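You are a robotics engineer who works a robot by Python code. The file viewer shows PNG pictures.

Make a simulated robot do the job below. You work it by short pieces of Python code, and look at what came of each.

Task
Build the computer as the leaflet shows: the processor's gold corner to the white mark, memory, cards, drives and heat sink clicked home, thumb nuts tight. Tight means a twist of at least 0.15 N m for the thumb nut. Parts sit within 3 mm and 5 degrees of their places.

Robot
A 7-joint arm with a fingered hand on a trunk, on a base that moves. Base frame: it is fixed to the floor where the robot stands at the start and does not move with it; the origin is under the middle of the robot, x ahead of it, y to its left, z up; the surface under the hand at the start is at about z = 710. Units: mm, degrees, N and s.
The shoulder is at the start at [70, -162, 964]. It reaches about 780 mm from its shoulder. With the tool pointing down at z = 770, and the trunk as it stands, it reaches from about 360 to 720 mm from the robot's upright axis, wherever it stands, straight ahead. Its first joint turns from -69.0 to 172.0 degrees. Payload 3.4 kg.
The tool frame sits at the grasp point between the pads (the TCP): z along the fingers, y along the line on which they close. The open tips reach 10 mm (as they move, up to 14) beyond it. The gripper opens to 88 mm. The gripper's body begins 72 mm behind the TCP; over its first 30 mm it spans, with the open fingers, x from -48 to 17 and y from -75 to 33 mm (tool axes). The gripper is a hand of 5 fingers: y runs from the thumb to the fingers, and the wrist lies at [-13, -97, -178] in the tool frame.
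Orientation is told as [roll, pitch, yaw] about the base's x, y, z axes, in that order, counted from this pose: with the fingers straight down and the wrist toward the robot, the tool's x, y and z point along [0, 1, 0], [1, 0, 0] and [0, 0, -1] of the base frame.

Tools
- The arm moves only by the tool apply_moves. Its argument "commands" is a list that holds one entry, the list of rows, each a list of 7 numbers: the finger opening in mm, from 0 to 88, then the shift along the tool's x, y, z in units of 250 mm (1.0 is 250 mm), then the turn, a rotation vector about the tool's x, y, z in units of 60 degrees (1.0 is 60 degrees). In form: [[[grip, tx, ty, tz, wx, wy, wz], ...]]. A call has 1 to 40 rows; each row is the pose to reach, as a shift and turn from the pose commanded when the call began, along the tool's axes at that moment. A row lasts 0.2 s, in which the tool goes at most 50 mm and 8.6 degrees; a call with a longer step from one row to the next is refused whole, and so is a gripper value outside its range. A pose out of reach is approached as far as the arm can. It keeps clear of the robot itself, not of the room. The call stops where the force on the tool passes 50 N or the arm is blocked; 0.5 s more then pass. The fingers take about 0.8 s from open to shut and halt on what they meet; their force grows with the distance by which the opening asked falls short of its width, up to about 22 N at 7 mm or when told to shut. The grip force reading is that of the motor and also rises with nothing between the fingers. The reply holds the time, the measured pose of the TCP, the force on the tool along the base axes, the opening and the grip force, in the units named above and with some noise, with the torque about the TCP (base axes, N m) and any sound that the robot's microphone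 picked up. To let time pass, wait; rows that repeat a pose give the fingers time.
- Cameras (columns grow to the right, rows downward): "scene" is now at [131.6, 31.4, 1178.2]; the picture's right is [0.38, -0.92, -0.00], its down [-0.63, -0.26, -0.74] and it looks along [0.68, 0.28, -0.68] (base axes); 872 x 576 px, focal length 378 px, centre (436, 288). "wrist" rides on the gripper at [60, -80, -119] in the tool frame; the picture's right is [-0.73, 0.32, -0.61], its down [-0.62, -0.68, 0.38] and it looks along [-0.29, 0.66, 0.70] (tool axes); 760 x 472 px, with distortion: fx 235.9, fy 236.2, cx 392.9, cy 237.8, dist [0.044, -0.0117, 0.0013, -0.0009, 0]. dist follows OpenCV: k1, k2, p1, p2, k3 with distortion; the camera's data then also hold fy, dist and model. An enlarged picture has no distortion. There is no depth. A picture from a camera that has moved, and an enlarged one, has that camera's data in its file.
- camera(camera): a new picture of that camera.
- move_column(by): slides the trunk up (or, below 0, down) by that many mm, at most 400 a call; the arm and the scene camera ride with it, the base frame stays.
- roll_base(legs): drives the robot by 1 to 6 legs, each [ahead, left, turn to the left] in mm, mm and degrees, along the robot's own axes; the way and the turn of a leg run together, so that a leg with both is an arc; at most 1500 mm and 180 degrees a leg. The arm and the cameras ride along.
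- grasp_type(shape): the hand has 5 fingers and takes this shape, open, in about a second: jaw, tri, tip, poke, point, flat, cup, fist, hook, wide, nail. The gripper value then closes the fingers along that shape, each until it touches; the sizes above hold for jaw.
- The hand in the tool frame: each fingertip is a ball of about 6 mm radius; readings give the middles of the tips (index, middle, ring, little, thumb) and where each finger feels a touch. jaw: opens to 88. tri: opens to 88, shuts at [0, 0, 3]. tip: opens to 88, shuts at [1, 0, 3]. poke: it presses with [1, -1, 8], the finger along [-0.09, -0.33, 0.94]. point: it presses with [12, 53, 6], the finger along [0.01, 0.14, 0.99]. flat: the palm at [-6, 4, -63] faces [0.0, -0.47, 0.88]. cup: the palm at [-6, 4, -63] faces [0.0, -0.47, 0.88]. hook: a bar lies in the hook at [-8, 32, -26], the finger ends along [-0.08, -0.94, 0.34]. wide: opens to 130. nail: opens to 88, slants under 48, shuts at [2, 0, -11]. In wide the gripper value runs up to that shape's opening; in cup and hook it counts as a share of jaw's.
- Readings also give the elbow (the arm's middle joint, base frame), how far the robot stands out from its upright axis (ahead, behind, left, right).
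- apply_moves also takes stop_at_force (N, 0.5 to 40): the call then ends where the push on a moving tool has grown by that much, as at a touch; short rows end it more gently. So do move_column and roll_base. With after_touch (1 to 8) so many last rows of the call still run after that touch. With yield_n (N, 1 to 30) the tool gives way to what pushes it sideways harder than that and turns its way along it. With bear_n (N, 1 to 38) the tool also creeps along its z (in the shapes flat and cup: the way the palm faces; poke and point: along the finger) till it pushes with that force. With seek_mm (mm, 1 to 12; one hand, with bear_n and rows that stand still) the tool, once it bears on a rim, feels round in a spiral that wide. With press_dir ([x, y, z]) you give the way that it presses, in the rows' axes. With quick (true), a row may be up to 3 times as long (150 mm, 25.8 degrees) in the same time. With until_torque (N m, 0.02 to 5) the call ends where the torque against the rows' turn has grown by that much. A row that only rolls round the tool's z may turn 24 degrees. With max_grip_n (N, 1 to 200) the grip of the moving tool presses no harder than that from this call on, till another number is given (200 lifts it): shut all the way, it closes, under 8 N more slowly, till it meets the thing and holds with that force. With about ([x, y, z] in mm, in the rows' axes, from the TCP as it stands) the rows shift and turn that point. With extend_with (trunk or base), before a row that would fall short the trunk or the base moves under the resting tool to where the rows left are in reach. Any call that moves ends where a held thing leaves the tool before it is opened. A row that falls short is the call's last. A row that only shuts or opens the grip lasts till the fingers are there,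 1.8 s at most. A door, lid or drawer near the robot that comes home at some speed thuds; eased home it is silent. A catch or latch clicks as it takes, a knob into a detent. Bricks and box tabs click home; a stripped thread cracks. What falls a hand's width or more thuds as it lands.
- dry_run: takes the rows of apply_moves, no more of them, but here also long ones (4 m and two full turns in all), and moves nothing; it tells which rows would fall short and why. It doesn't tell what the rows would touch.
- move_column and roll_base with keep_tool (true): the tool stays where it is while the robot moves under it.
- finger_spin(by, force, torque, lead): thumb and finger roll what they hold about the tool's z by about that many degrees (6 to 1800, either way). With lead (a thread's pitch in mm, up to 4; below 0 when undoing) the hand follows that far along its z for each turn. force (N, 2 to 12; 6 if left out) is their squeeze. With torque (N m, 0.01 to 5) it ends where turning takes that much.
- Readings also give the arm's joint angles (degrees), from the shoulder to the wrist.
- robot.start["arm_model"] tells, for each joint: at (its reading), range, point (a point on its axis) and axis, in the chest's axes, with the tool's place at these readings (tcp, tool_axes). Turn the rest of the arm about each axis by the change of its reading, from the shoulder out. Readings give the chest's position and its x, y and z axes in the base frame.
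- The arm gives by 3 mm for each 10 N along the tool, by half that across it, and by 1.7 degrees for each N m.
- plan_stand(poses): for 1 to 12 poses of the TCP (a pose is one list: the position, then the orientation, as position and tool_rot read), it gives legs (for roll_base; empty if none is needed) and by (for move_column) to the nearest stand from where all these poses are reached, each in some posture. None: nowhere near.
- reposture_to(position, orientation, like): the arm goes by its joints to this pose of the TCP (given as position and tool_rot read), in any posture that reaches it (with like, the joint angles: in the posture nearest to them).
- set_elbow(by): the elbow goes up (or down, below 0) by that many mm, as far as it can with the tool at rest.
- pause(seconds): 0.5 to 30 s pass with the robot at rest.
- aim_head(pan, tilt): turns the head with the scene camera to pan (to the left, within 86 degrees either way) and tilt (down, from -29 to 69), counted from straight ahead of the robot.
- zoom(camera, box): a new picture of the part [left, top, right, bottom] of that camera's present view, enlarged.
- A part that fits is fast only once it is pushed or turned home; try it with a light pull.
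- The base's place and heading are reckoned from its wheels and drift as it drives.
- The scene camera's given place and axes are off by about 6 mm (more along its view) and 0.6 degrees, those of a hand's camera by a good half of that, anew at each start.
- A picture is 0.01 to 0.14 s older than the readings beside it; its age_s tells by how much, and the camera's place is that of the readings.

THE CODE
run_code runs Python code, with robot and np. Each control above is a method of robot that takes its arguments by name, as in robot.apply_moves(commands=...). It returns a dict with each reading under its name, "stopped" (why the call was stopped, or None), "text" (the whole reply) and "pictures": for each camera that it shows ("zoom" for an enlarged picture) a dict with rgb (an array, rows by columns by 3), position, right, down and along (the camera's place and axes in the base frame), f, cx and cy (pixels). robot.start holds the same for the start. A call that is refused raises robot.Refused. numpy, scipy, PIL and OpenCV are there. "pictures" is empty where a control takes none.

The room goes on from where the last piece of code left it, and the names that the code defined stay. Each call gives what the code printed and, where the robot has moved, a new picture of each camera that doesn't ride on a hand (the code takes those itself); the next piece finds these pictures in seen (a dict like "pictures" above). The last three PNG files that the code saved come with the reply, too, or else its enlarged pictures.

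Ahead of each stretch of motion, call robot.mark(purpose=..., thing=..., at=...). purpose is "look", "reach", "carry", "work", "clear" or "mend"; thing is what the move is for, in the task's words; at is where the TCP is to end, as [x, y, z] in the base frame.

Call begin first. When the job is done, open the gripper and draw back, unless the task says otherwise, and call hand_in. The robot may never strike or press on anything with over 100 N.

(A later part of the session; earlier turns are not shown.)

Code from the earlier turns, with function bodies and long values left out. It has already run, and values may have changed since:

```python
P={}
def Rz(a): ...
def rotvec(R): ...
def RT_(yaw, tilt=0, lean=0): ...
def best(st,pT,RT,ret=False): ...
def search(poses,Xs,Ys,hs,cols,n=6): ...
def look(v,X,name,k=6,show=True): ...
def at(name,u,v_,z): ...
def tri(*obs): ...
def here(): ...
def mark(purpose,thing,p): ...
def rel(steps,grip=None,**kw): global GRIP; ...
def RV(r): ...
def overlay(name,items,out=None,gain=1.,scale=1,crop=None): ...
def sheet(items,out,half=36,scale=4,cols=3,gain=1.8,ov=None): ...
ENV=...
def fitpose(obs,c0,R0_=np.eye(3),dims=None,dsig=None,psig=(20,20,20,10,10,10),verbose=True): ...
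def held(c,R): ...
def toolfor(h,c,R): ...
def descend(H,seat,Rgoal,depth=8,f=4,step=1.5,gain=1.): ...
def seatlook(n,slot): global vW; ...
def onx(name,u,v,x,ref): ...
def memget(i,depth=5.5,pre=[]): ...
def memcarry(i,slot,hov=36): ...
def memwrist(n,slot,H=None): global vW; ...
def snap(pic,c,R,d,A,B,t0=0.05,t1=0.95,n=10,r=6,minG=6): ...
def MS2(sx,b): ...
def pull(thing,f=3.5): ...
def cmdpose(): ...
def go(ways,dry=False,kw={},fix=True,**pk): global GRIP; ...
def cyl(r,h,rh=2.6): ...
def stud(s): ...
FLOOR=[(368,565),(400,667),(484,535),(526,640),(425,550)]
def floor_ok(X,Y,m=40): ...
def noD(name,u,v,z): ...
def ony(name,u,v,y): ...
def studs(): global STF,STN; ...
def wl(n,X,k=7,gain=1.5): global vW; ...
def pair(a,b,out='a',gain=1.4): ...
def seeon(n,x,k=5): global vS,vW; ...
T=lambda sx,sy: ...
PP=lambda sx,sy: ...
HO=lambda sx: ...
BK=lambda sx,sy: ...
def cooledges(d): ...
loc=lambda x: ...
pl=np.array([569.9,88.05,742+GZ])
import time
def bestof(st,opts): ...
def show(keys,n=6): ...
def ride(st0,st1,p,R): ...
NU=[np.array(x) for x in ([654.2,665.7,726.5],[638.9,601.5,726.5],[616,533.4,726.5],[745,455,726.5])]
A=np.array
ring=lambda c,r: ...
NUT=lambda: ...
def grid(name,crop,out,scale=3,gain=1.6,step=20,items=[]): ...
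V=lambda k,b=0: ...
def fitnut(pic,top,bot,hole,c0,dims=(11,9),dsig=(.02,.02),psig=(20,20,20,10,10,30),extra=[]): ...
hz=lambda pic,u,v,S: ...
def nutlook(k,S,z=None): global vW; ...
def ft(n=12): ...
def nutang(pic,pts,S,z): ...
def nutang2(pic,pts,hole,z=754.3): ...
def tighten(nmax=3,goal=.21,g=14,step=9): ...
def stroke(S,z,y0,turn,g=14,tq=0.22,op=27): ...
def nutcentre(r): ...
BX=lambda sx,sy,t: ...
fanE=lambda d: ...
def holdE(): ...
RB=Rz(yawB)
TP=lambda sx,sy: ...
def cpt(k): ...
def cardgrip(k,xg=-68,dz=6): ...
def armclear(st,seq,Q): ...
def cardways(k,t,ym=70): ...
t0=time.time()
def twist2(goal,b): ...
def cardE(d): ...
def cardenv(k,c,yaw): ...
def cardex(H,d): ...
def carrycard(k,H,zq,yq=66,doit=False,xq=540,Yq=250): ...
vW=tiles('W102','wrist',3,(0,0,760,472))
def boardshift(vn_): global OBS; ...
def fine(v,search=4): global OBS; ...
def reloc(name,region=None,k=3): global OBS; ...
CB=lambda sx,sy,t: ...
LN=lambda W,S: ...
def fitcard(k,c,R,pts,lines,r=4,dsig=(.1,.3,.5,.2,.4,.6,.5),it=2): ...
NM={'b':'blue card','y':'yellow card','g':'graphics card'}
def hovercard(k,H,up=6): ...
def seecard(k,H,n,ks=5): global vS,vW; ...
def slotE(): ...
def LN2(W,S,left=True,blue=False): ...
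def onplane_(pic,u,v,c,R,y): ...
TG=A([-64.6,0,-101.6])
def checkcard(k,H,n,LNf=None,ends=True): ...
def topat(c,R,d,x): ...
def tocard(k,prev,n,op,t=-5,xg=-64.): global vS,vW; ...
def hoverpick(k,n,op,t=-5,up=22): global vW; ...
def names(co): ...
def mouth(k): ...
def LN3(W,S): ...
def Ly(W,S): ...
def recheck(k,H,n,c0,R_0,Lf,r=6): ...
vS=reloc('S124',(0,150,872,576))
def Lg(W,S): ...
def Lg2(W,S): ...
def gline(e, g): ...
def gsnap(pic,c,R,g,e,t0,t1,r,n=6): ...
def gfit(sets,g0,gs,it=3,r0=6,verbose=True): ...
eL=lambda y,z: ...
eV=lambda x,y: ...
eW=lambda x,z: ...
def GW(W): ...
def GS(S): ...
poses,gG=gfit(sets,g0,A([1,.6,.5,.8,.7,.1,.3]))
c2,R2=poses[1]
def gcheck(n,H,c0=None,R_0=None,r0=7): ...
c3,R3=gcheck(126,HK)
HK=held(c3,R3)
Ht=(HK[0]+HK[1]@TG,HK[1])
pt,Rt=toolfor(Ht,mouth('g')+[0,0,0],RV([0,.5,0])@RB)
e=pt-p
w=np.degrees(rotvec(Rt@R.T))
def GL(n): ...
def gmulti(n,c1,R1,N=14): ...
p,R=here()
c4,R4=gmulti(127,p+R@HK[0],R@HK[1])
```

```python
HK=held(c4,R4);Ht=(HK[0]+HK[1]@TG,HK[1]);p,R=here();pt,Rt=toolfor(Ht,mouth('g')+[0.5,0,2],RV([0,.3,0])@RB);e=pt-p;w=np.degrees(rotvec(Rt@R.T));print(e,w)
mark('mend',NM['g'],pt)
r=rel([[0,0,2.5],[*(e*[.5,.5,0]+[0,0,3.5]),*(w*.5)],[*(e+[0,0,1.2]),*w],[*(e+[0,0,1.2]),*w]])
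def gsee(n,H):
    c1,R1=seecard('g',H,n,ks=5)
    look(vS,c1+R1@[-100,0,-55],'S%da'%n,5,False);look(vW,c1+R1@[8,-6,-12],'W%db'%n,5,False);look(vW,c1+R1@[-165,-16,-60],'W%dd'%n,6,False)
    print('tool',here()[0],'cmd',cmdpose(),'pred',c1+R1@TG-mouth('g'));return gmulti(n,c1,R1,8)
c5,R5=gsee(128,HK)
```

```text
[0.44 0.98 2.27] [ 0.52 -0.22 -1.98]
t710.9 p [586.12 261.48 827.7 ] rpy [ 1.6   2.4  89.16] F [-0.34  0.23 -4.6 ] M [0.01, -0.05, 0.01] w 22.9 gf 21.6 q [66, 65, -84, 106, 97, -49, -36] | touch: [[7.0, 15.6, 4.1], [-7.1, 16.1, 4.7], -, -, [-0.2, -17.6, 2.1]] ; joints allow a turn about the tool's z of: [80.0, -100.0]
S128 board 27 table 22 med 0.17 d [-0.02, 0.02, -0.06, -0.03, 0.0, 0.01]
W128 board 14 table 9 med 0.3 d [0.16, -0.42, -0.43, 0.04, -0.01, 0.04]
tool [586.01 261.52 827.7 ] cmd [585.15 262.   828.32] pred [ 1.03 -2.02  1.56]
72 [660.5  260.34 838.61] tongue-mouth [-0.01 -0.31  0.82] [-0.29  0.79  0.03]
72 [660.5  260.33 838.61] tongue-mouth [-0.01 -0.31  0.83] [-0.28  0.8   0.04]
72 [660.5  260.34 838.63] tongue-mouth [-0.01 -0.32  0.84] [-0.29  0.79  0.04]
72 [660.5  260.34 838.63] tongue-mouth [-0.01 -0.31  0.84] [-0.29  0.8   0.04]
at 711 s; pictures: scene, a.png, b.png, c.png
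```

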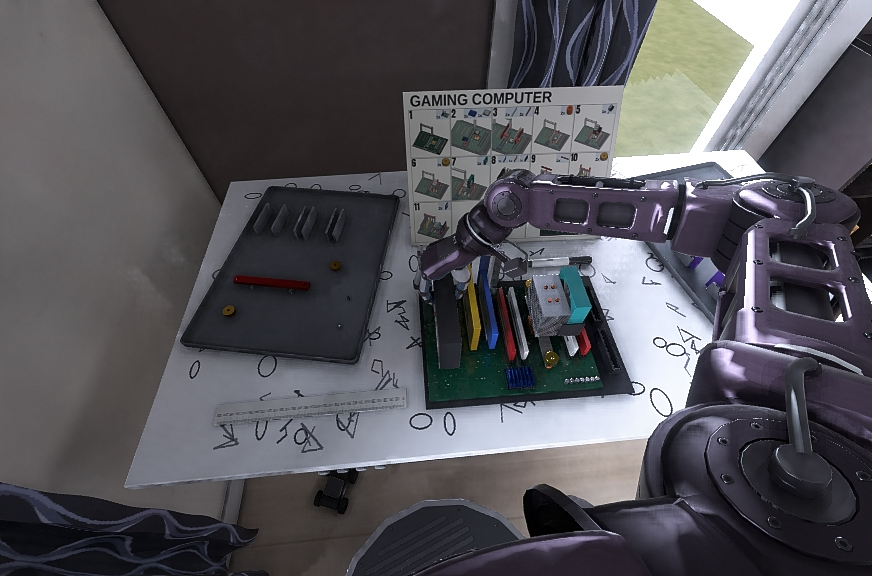

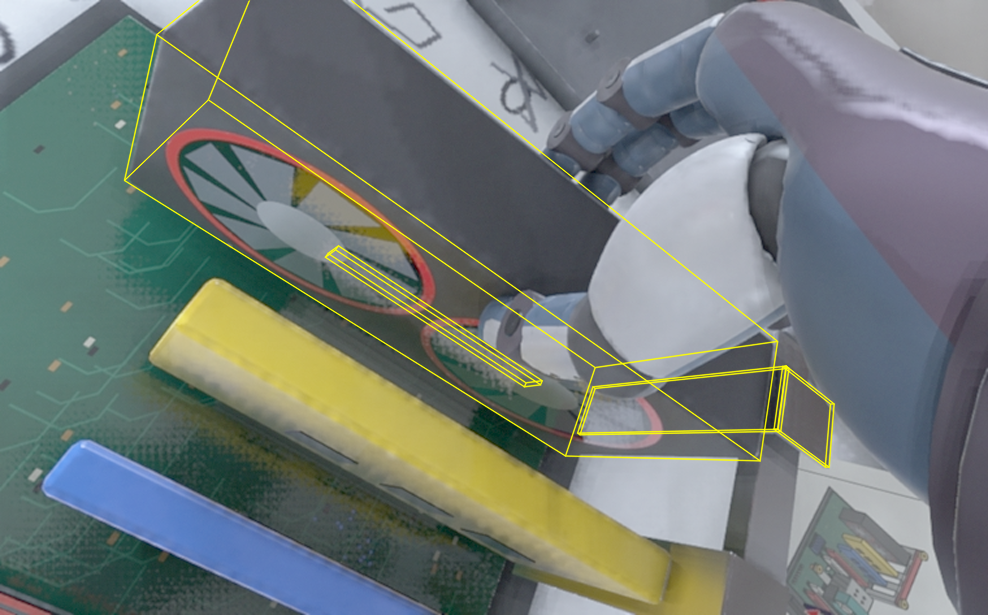

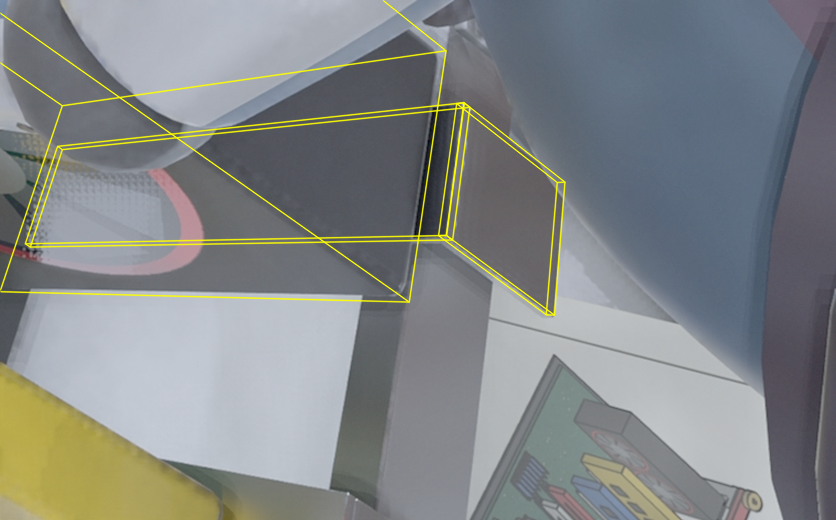

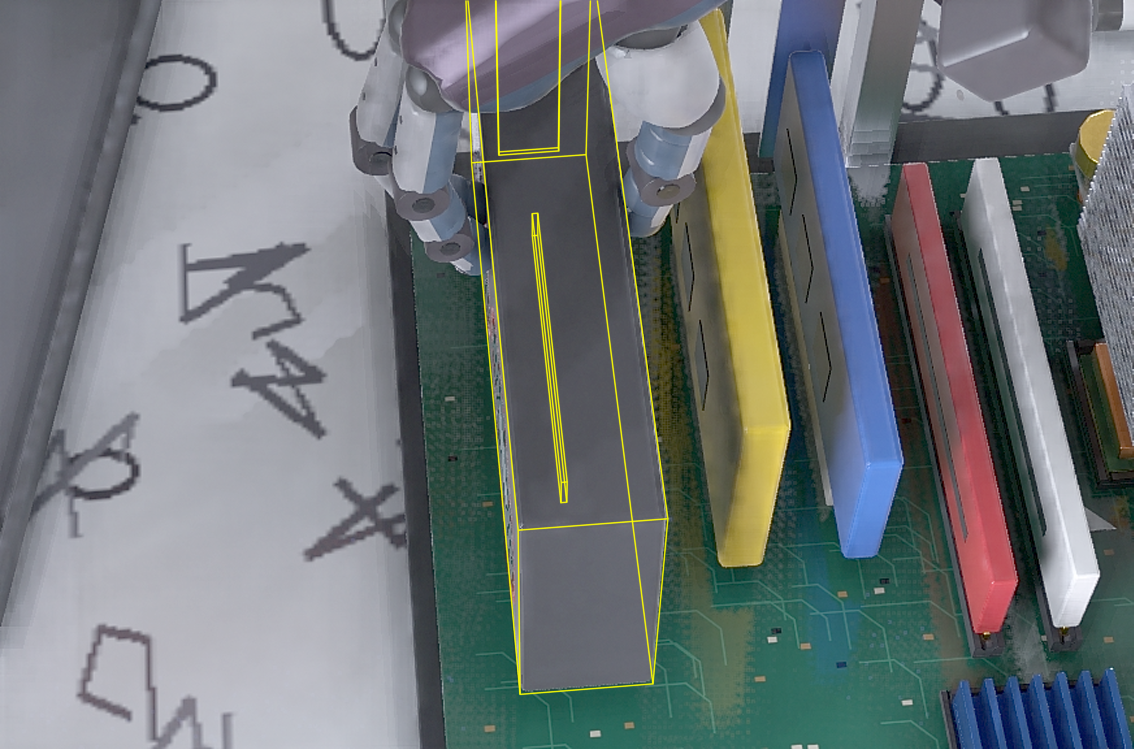

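```python
HK=held(c5,R5);Ht=(HK[0]+HK[1]@TG,HK[1]);p,R=here();pt,Rt=toolfor(Ht,mouth('g')+[0.7,0.1,0],RV([-.2,.3,0])@RB);e=pt-p;w=np.degrees(rotvec(Rt@R.T));print(e,w)
mark('work',NM['g'],pt-[0,0,8])
r=rel([[e[0],e[1],-1.1*i,*w] for i in range(0,12)],stop_at_force=6)
c6,R6=gsee(129,HK)
```

```text
[-0.07  0.28 -0.89] [ 0.09 -0.49 -0.03]
t714.0 p [584.67 262.84 818.9 ] rpy [ 1.2   1.9  89.26] F [ 0.15 -0.48 -2.1 ] M [0.0, -0.05, 0.08] w 22.9 gf 22.0 q [65, 65, -84, 106, 96, -47, -37] | touch: [[7.2, 16.1, 4.6], [-6.5, 16.7, 3.6], -, -, [1.4, -19.6, 1.1]] ; joints allow a turn about the tool's z of: [80.0, -110.0] ; stopped in row 12: the force on the tool changed by as much as was asked; the commanded pose now lies on the row's line, as far along as the tool got
S129 board 27 table 23 med 0.23 d [-0.02, 0.02, -0.03, -0.02, 0.0, 0.0]
W129 board 14 table 9 med 0.31 d [0.43, -0.4, -0.6, 0.06, -0.01, -0.05]
tool [584.63 262.87 818.9 ] cmd [584.78 262.42 819.58] pred [-0.74  1.84 -7.93]
70 [659.2  260.31 832.37] tongue-mouth [ 1.    0.35 -6.89] [-0.07 -0.51 -0.24]
70 [659.18 260.3  832.4 ] tongue-mouth [ 1.04  0.38 -6.9 ] [-0.05 -0.54 -0.24]
70 [659.2  260.3  832.38] tongue-mouth [ 1.04  0.37 -6.91] [-0.06 -0.53 -0.25]
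70 [659.19 260.3  832.39] tongue-mouth [ 0.99  0.33 -6.88] [-0.09 -0.51 -0.25]
at 714 s; pictures: scene, a.png, b.png, c.png
```

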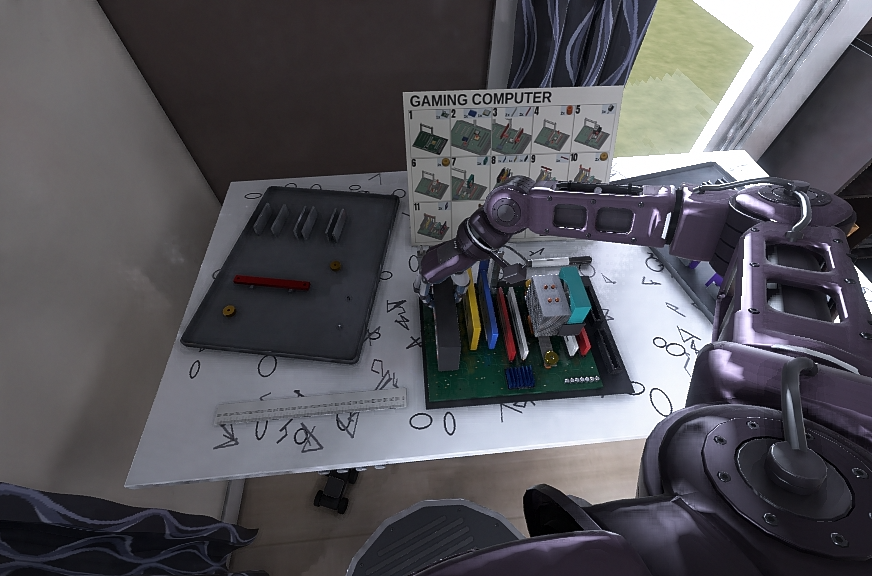

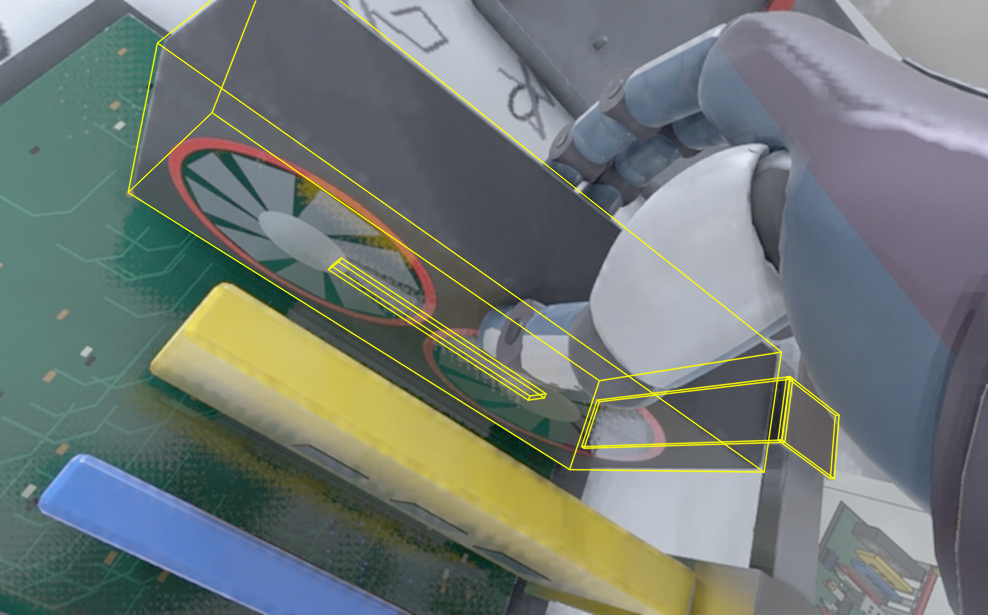

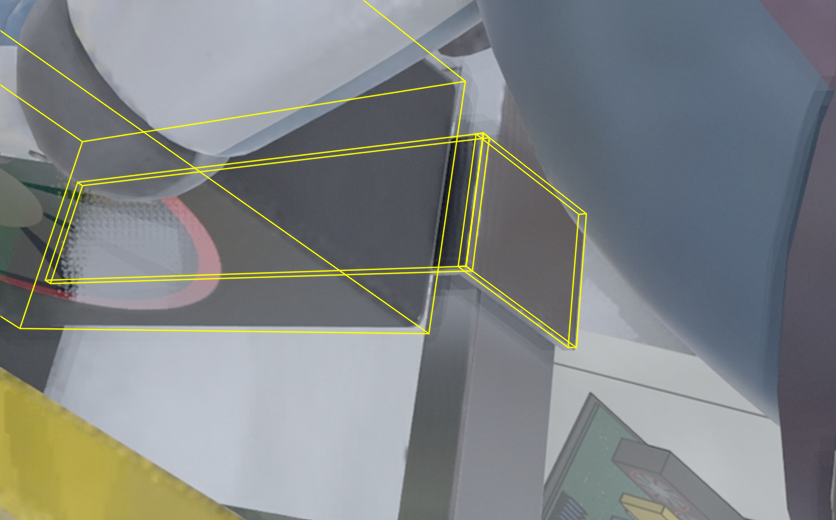

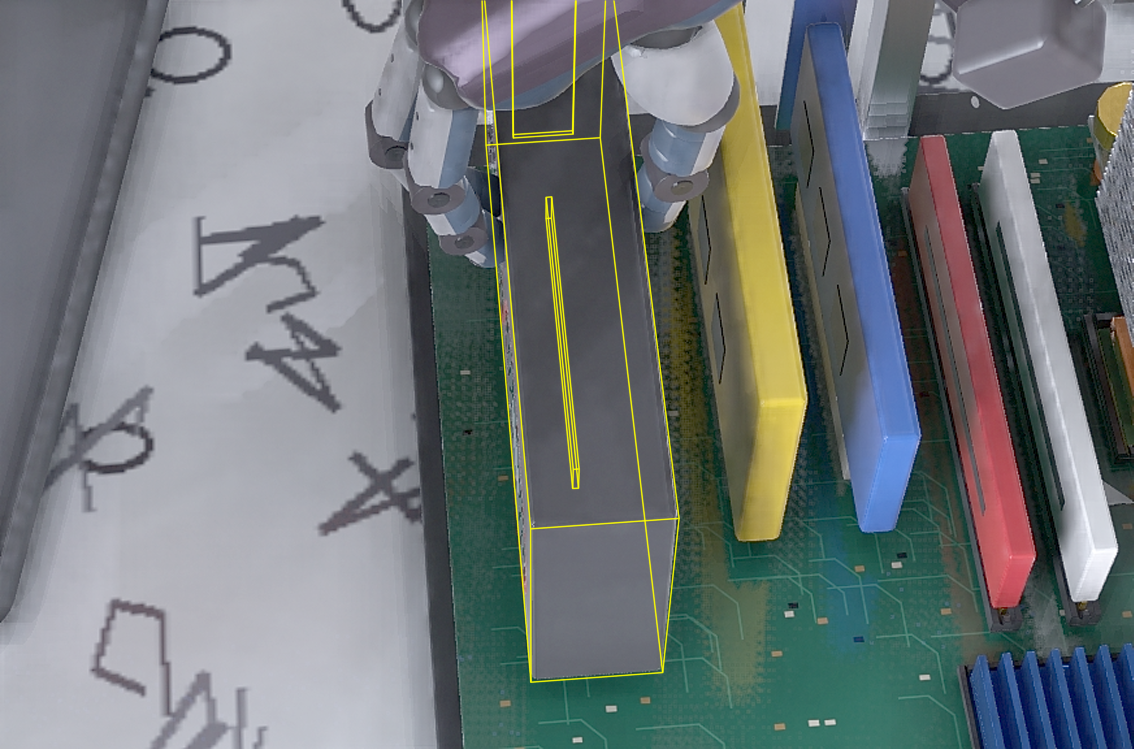

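```python
HK=held(c6,R6)
r=rel([[.08*i,0,-1.2*i,0,.08*i,0] for i in range(1,10)],stop_at_force=17)
print(r['text'].split('head pan')[1])
```

```text
t716.6 p [585.32 262.73 817.8 ] rpy [ 1.3   2.   89.07] F [-1.92  1.75  1.3 ] M [-0.01, -0.01, 0.04] w 22.9 gf 21.1 q [64, 65, -84, 105, 97, -48, -37] | touch: [[7.3, 15.4, 2.9], [-6.8, 15.1, 3.2], -, -, [0.2, -19.1, 1.7]] ; joints allow a turn about the tool's z of: [80.0, -110.0] ; heard: snap ; stopped in row 9: the force on the tool changed by as much as was asked; the commanded pose now lies on the row's line, as far along as the tool got
, tilt: [-25.1, 54.1]
heard: snap
stopped in row 9: the force on the tool changed by as much as was asked; the commanded pose now lies on the row's line, as far along as the tool got
at 717 s; pictures: scene
```

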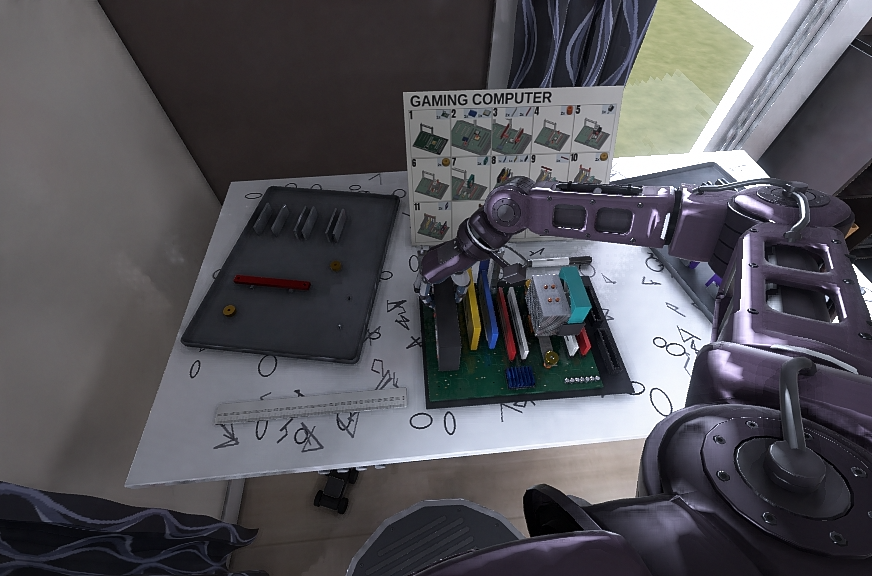

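```python
z0=here()[0][2];mark('work',NM['g'],here()[0])
r=rel([[-.07*i,0,1.2*i] for i in range(1,9)],stop_at_force=9);print(here()[0][2]-z0)
c7,R7=gsee(130,HK)
```

```text
t718.7 p [586.69 261.5  818.  ] rpy [ 1.4   2.1  88.97] F [-2.27  1.98 -6.  ] M [0.05, -0.02, 0.0] w 22.2 gf 21.7 q [64, 65, -83, 106, 96, -48, -37] | touch: [[7.4, 15.6, 3.7], [-7.3, 15.7, 4.4], -, -, [-0.5, -18.2, 1.5]] ; joints allow a turn about the tool's z of: [80.0, -110.0] ; stopped in row 8: the force on the tool changed by as much as was asked; the commanded pose now lies on the row's line, as far along as the tool got
0.20000000000004547
S130 board 27 table 23 med 0.18 d [-0.02, 0.01, -0.05, -0.02, 0.0, 0.0]
W130 board 14 table 9 med 0.25 d [-0.22, 0.01, 0.26, 0.02, -0.02, 0.02]
tool [586.66 261.53 818.  ] cmd [584.76 262.04 820.43] pred [ 2.7  -1.36 -7.82]
72 [659.44 259.92 831.13] tongue-mouth [ 0.63  0.33 -7.75] [ 0.12 -0.16 -0.26]
72 [659.45 259.93 831.12] tongue-mouth [ 0.62  0.33 -7.74] [ 0.12 -0.15 -0.26]
72 [659.44 259.94 831.13] tongue-mouth [ 0.63  0.33 -7.75] [ 0.12 -0.16 -0.26]
72 [659.42 259.92 831.16] tongue-mouth [ 0.64  0.33 -7.73] [ 0.11 -0.17 -0.26]
at 719 s; pictures: scene, a.png, b.png, c.png
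```

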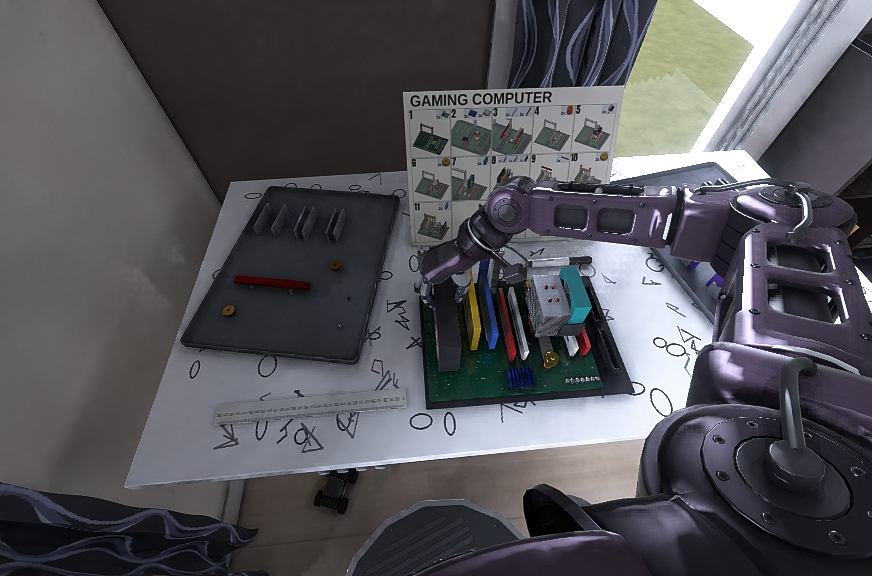

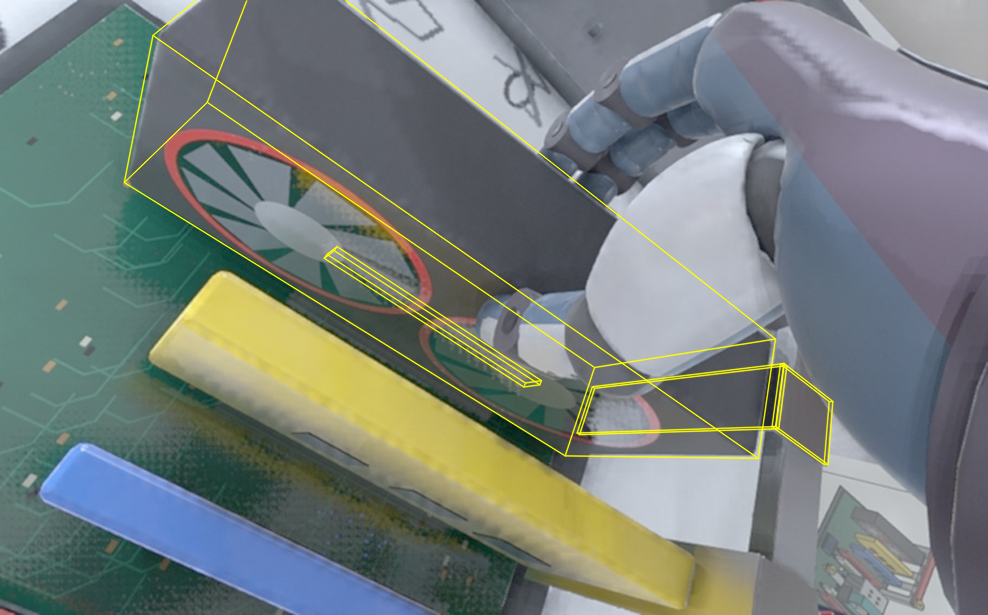

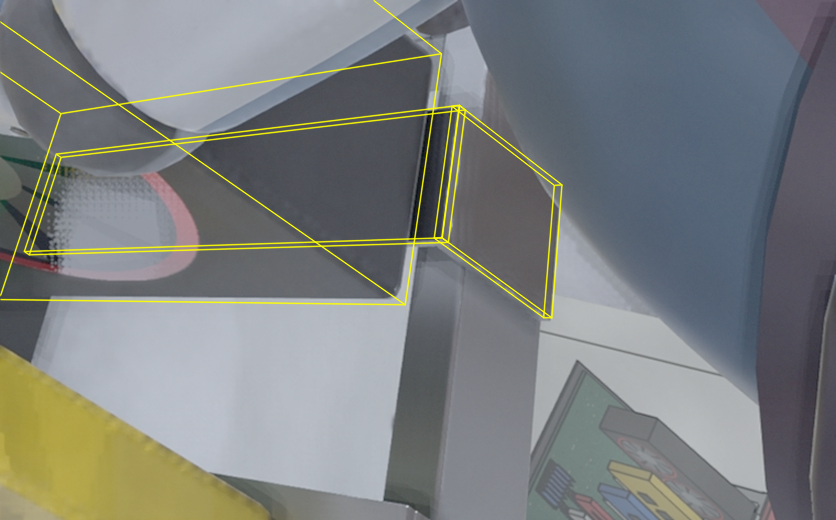

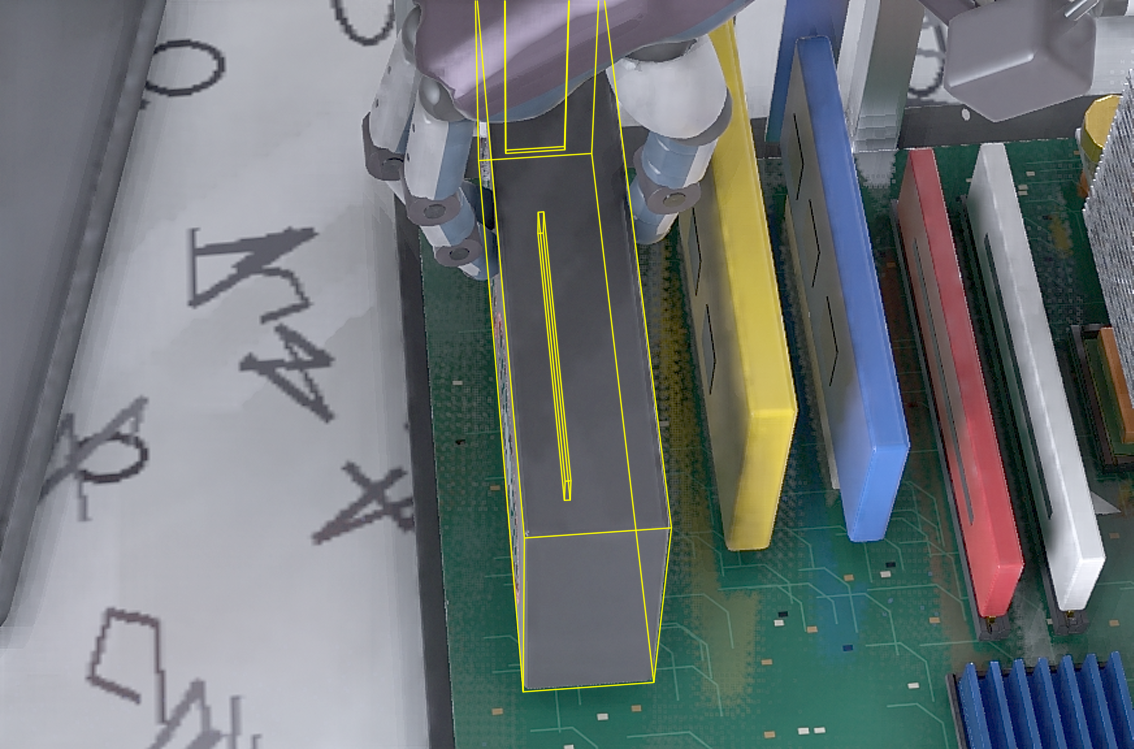

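```python
ENV['cg']=([575,260.3,738],0,[169,34,89]);ENV['kg']=([670.5,260.3,740],0,[22,18,91.3])
print([k for k in P if 'bar' in k or 'nu' in k])
```

```text
['S8nuts', 'S8bar', 'S58bar', 'S58nu4', 'S58nu3', 'S80nut', 'S101bar', 'S101nu4', 'S101nu1', 'S123bar', 'S123nu1', 'S123nu4']
at 719 s; pictures: none, as the robot has not moved
```

```python
grid('S123bar',(100,130,820,460),'a',1.8,2.0);grid('S58bar',(0,0,872,576),'b',1.4,2.0);grid('S8bar',(0,0,872,576),'c',1.4,2.0)
```

```text
at 719 s; pictures: a.png, b.png, c.png
```

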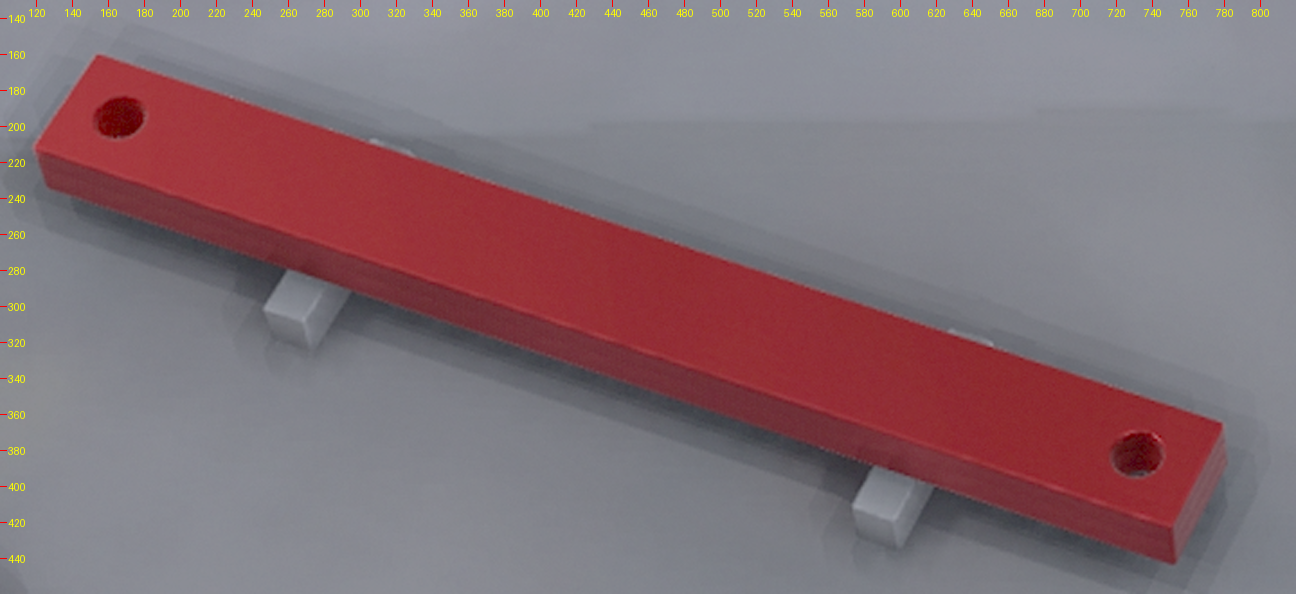

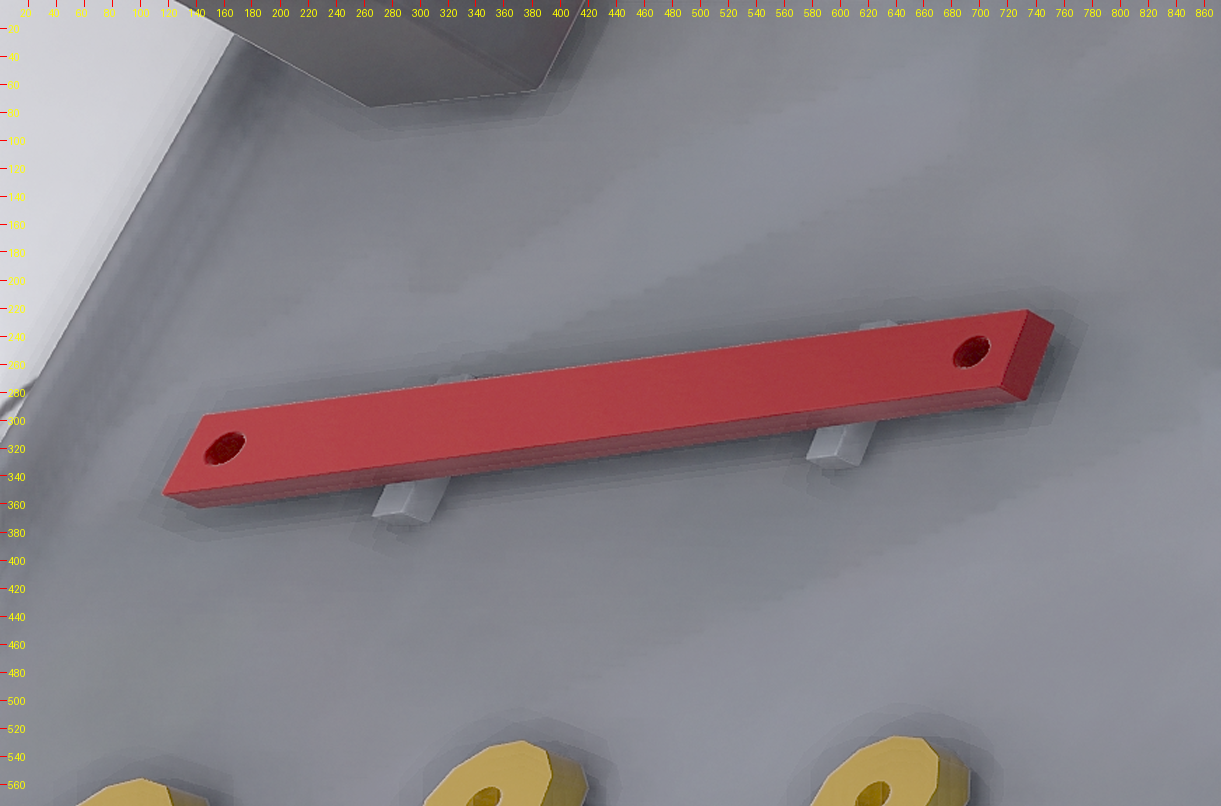

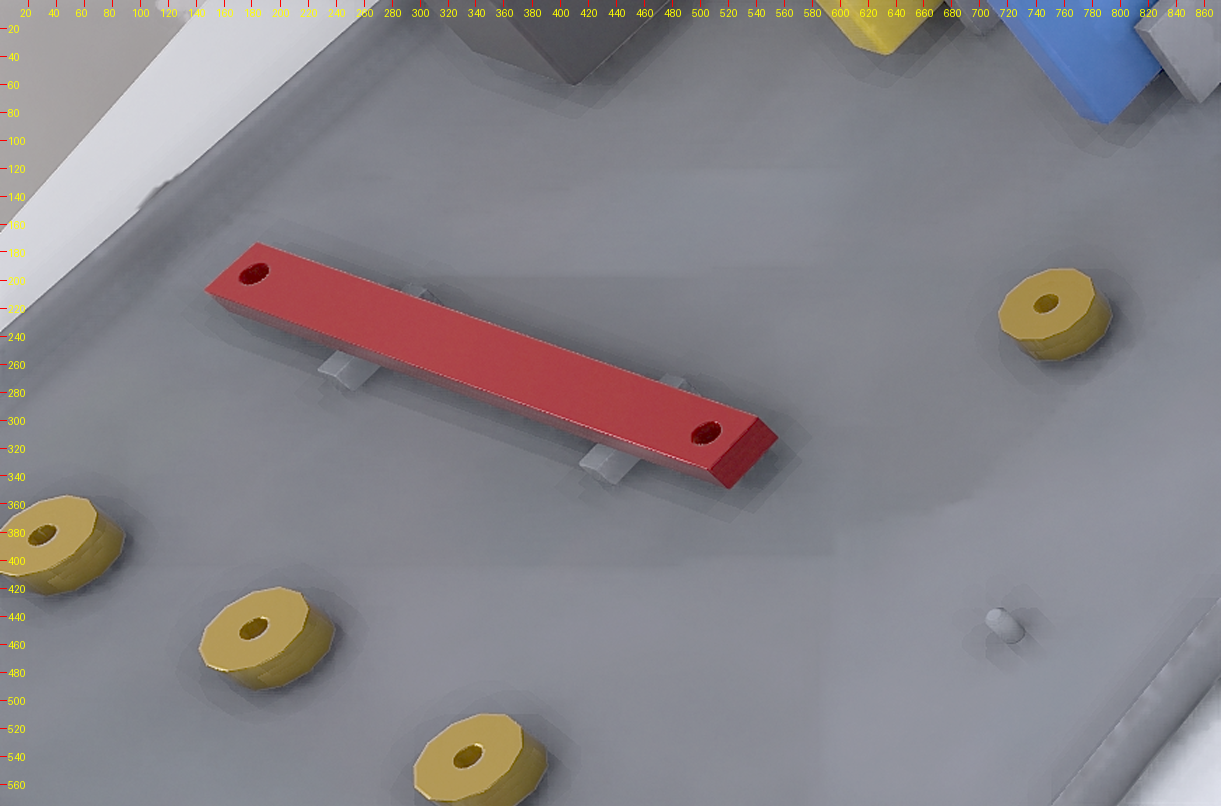

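```python
BB=lambda x,y,z:(lambda d:A([x*d[0],y*d[1],-z*d[2]]));BH=lambda y,z=0:(lambda d:A([0,y*d[3],-z*d[2]]))
obs=[('S123bar',154,160,BB(1,1,0)),('S123bar',119.5,211,BB(-1,1,0)),('S123bar',126,233,BB(-1,1,1)),('S123bar',778.5,364.5,BB(1,-1,0)),('S123bar',750,421,BB(-1,-1,0)),('S123bar',752.5,443,BB(-1,-1,1)),('S123bar',166,195,BH(1)),('S123bar',731.5,381.5,BH(-1))]
obs+=[('S58bar',u/1.4,v/1.4,m) for u,v,m in [(203.5,415,BB(1,1,0)),(162,494,BB(-1,1,0)),(200,508,BB(-1,1,1)),(1028,309,BB(1,-1,0)),(1054,325,BB(1,-1,1)),(1001,385,BB(-1,-1,0)),(1027,400,BB(-1,-1,1)),(225,448,BH(1)),(971,352,BH(-1))]]
obs+=[('S8bar',u/1.4,v/1.4,m) for u,v,m in [(257,243,BB(1,1,0)),(205,290,BB(-1,1,0)),(757,417,BB(1,-1,0)),(708,469,BB(-1,-1,0)),(778,437,BB(1,-1,1)),(729,489,BB(-1,-1,1)),(254,273,BH(1)),(706,432,BH(-1))]]
cBar,RBar,dBar=fitpose(obs,A([714,595,727.]),Rz(-11.2),dims=[9,77,8,69],dsig=[2,3,2,2])
print('hole dia',np.linalg.norm(at('S123bar',717,381.5,cBar[2])-at('S123bar',746.5,381.5,cBar[2])))
print(FLOOR)
sheet(['S123nu1','S123nu4','S58nu4','S101nu4'],'a') if False else None
grid('S123nu1',(286,170,586,410),'a',3,2.0);grid('S123nu4',(200,100,680,480),'b',2,2.0);grid('S58nu4',(200,100,680,480),'c',2,2.0)
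```

```text
c [714.27 594.84 730.44] rot [-0.11, -0.17, -0.14] dims [ 7.71 76.82  8.45 69.1 ] sd [0.23, 0.25, 0.35, 0.34, 0.99, 0.14, 0.12, 0.29, 0.31, 0.33] res [0.3 0.4 0.3 0.3 0.2 0.1 0.3 0.2 0.  0.2 0.3 0.5 0.1 1.1 0.4 0.2 0.2 0.4 0.2 0.1 0.2 0.2 0.4 0.7 0.8]
hole dia 6.314743508258175
[(368, 565), (400, 667), (484, 535), (526, 640), (425, 550)]
at 719 s; pictures: a.png, b.png, c.png
```

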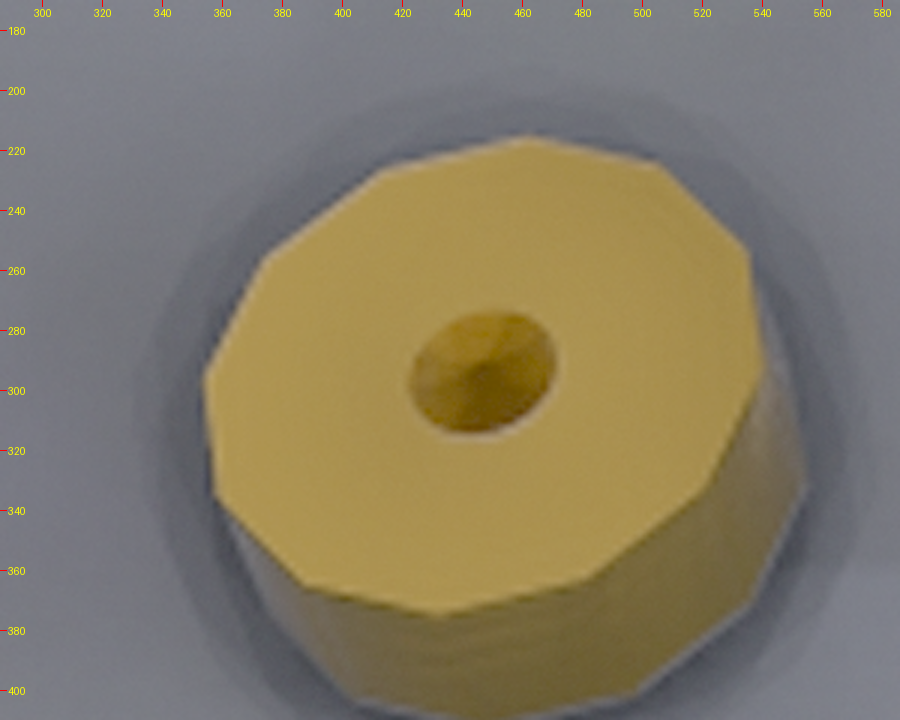

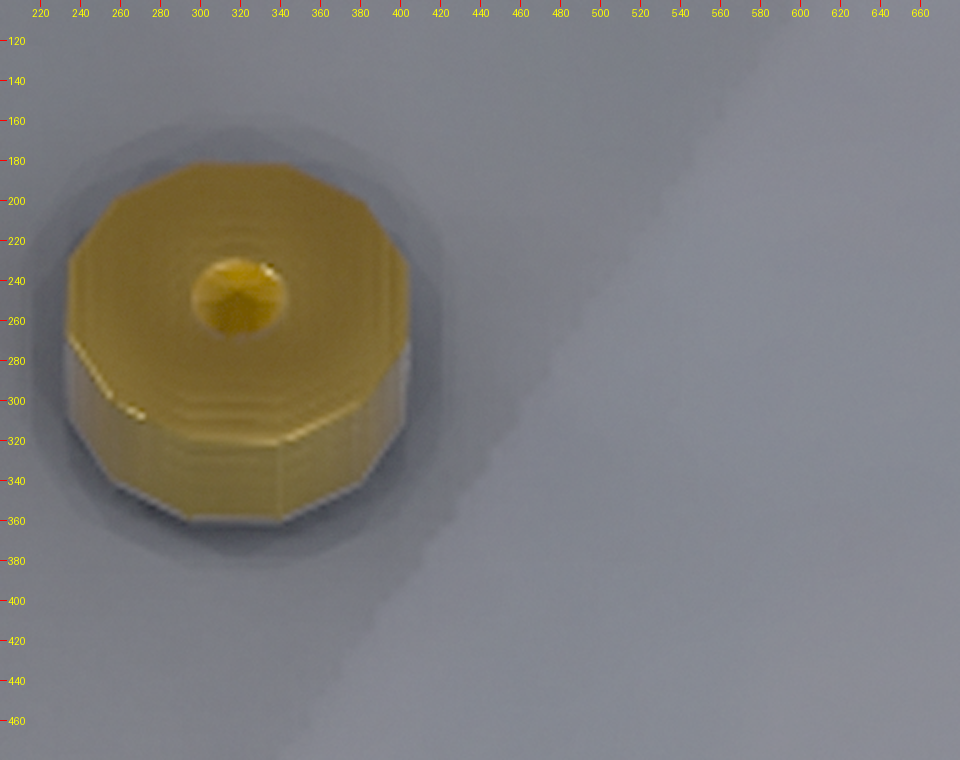

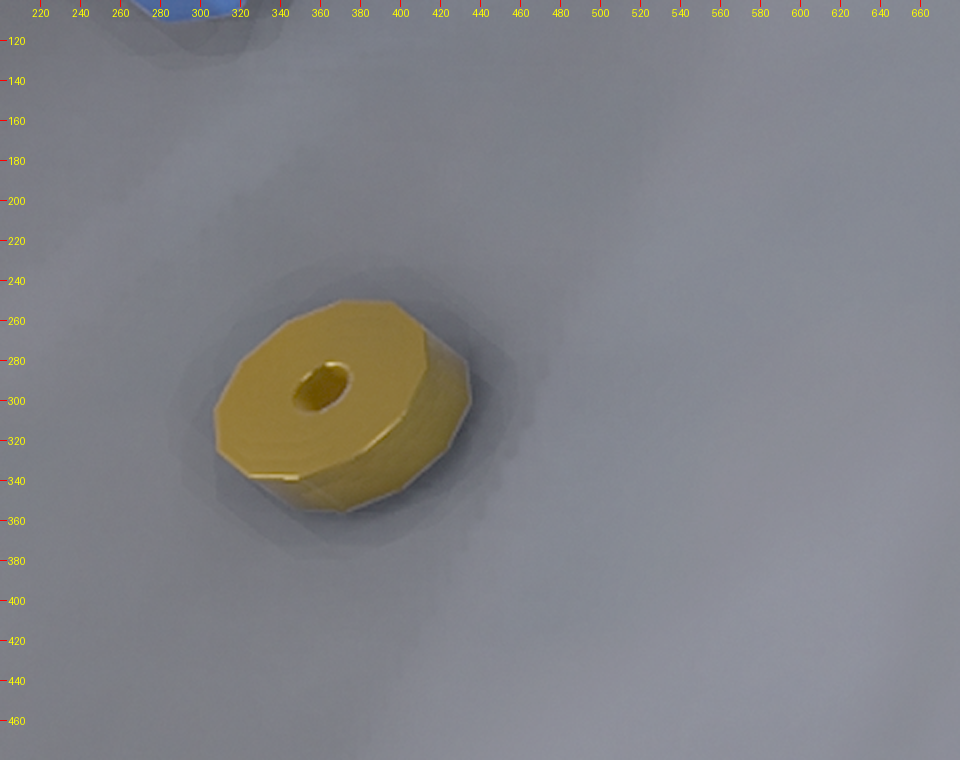

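```python
print(at('S123nu1',446.5,294,726.5),at('S123nu4',319.5,249,726.5),at('S58nu4',360.5,293.5,726.5),tri([('S123nu4',319.5,249),('S58nu4',360.5,293.5)]) if True else None)
import time;t0=time.time()
pb=cBar+[0,0,-6];pl=A([674.5,234,833.])
for t in (-5,):
  for ln in (0,):
    res=search([(pb,RT_(-11.3,t,ln)),(pl,RT_(0,t,ln)),(pl+[0,0,35],RT_(0,t,ln))],range(0,241,60),range(240,561,80),range(-45,46,15),[177,60],n=10)
print(time.time()-t0)
```

```text
Traceback (most recent call last):
  File "code285", line 1, in <module>
    print(at('S123nu1',446.5,294,726.5),at('S123nu4',319.5,249,726.5),at('S58nu4',360.5,293.5,726.5),tri([('S123nu4',319.5,249),('S58nu4',360.5,293.5)]) if True else None)
                                                                                                     ~~~^^^^^^^^^^^^^^^^^^^^^^^^^^^^^^^^^^^^^^^^^^^^^^^^
  File "code17", line 16, in tri
    A=np.zeros((3,3));b=np.zeros(3);rs=[wray(*o) for o in obs]
                                        ~~~~^^^^
TypeError: wray() missing 1 required positional argument: 'v_'
at 719 s; pictures: none, as the robot has not moved
```

```python
print(at('S123nu1',446.5,294,726.5),at('S123nu4',319.5,249,726.5),at('S58nu4',360.5,293.5,726.5),tri(('S123nu4',319.5,249),('S58nu4',360.5,293.5)))
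import time;t0=time.time()
pb=cBar+[0,0,-6];pl=A([674.5,234,833.])
res=search([(pb,RT_(-11.3,-5,0)),(pl,RT_(0,-5,0)),(pl+[0,0,35],RT_(0,-5,0))],range(0,241,60),range(240,561,80),range(-45,46,15),[177,60],n=12)
print(time.time()-t0)
```

```text
[654.38 665.91 726.5 ] [750.1  471.29 726.5 ] [750.17 471.39 726.5 ] [750.   471.27 726.69   0.03]
(np.float64(33.47600270600066), (0, 560, 45, 177), array([33., 46., 42.]))
(np.float64(29.202563715953417), (60, 560, 15, 177), array([29., 41., 37.]))
(np.float64(26.244507598644034), (0, 480, 45, 177), array([26., 47., 43.]))
(np.float64(25.531326116800265), (60, 560, 45, 177), array([26., 37., 33.]))
(np.float64(24.85249669392651), (60, 560, 30, 177), array([25., 51., 47.]))
(np.float64(24.747516070401957), (60, 480, 30, 177), array([25., 41., 44.]))
(np.float64(24.432108140452932), (60, 400, 45, 177), array([24., 38., 35.]))
(np.float64(23.953105948182653), (0, 560, 45, 60), array([24., 39., 35.]))
(np.float64(23.712704354251883), (60, 480, 45, 177), array([24., 38., 34.]))
(np.float64(23.222581713006413), (0, 560, 30, 60), array([23., 44., 40.]))
(np.float64(22.917647234874522), (0, 480, 30, 60), array([23., 38., 36.]))
(np.float64(21.508532745273826), (0, 560, 30, 177), array([22., 49., 42.]))
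0.652214527130127
at 719 s; pictures: none, as the robot has not moved
```

```python
NU[0]=A([654.4,665.9,726.5]);NU[3]=A([750.1,471.3,726.5])
def anyyaw(st,p,span=0,yaws=range(-20,121,10),t=0):
    m=[(min(best(st,p,RT_(y+s,t)) for s in ((-span,0,span) if span else (0,))),y) for y in yaws];return max(m)
out=[]
for X in (-20,20,60,100,140):
  for Y in (290,325,360):
    if not floor_ok(X,Y) or np.hypot(X-42,Y-708)<261+80: continue
    for h in (20,30,40,50,60):
      for c in (177,):
        st=(X,Y,h,c);m=[best(st,pb,RT_(-11.3,-5)),best(st,pl,RT_(0,-5)),best(st,pl+[0,0,35],RT_(0,-5))]
        if min(m)<5: continue
        n=[anyyaw(st,NU[0]),anyyaw(st,NU[3]),anyyaw(st,A([674.5,154.2,852]),28),anyyaw(st,A([674.5,292.3,852]),28)]
        out.append((min(m+[x[0] for x in n]),st,np.round(m),[(round(a),b) for a,b in n]))
out.sort(key=lambda o:-o[0])
for o in out[:20]:print(o)
```

```text
(np.float64(25.19377731909445), (60, 325, 60, 177), array([25., 34., 31.]), [(47, 50), (51, 30), (32, -20), (33, 50)])
(np.float64(25.120018364605883), (60, 360, 50, 177), array([25., 35., 33.]), [(46, 50), (49, 30), (33, 0), (34, 40)])
(np.float64(23.95511968427291), (60, 360, 60, 177), array([24., 32., 32.]), [(51, 60), (53, 30), (32, -20), (32, 40)])
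(np.float64(21.162954595505518), (100, 325, 50, 177), array([21., 24., 22.]), [(47, 60), (55, 40), (30, 40), (28, 60)])
(np.float64(20.666049840368444), (100, 360, 40, 177), array([21., 27., 24.]), [(46, 50), (53, 40), (32, 30), (30, 60)])
(np.float64(20.165077716921246), (100, 325, 60, 177), array([20., 24., 21.]), [(53, 70), (58, 40), (27, -20), (28, 60)])
(np.float64(19.953510176102142), (100, 290, 60, 177), array([21., 23., 20.]), [(48, 60), (56, 40), (26, 40), (29, 70)])
(np.float64(19.28190447864042), (20, 360, 60, 177), array([19., 36., 32.]), [(45, 30), (41, 10), (34, 10), (36, -20)])
(np.float64(18.915043569944004), (100, 360, 50, 177), array([19., 26., 23.]), [(52, 70), (57, 40), (29, 10), (30, 60)])
(np.float64(18.40350273317319), (100, 360, 60, 177), array([18., 26., 24.]), [(57, 70), (62, 40), (29, 20), (28, 60)])
(np.float64(17.993779770362643), (140, 360, 30, 177), array([18., 18., 18.]), [(39, 60), (53, 50), (30, 50), (28, 70)])
(np.float64(15.141781296846517), (140, 360, 40, 177), array([16., 18., 15.]), [(50, 70), (58, 60), (29, 50), (26, 80)])
(np.float64(14.82977810455074), (140, 360, 60, 177), array([15., 18., 15.]), [(57, 90), (61, 60), (24, 40), (25, 70)])
(np.float64(14.373569602153992), (140, 325, 40, 177), array([18., 17., 14.]), [(46, 60), (56, 60), (27, 60), (24, 80)])
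(np.float64(14.026769876688121), (140, 360, 50, 177), array([15., 17., 14.]), [(53, 80), (60, 60), (24, 40), (26, 80)])
(np.float64(12.449511313443026), (140, 325, 50, 177), array([16., 16., 12.]), [(51, 80), (58, 60), (26, 50), (26, 80)])
(np.float64(12.42104614617), (140, 325, 60, 177), array([15., 16., 12.]), [(55, 80), (63, 60), (21, 40), (26, 80)])
(np.float64(11.853055669641492), (140, 290, 50, 177), array([18., 15., 12.]), [(48, 60), (58, 60), (26, 60), (26, 90)])
(np.float64(10.968122843870788), (140, 290, 60, 177), array([17., 14., 11.]), [(52, 70), (61, 60), (20, 50), (24, 80)])
(np.float64(10.939690572302556), (100, 290, 50, 177), array([11., 24., 21.]), [(40, 40), (53, 40), (30, 50), (30, 70)])
at 719 s; pictures: none, as the robot has not moved
```

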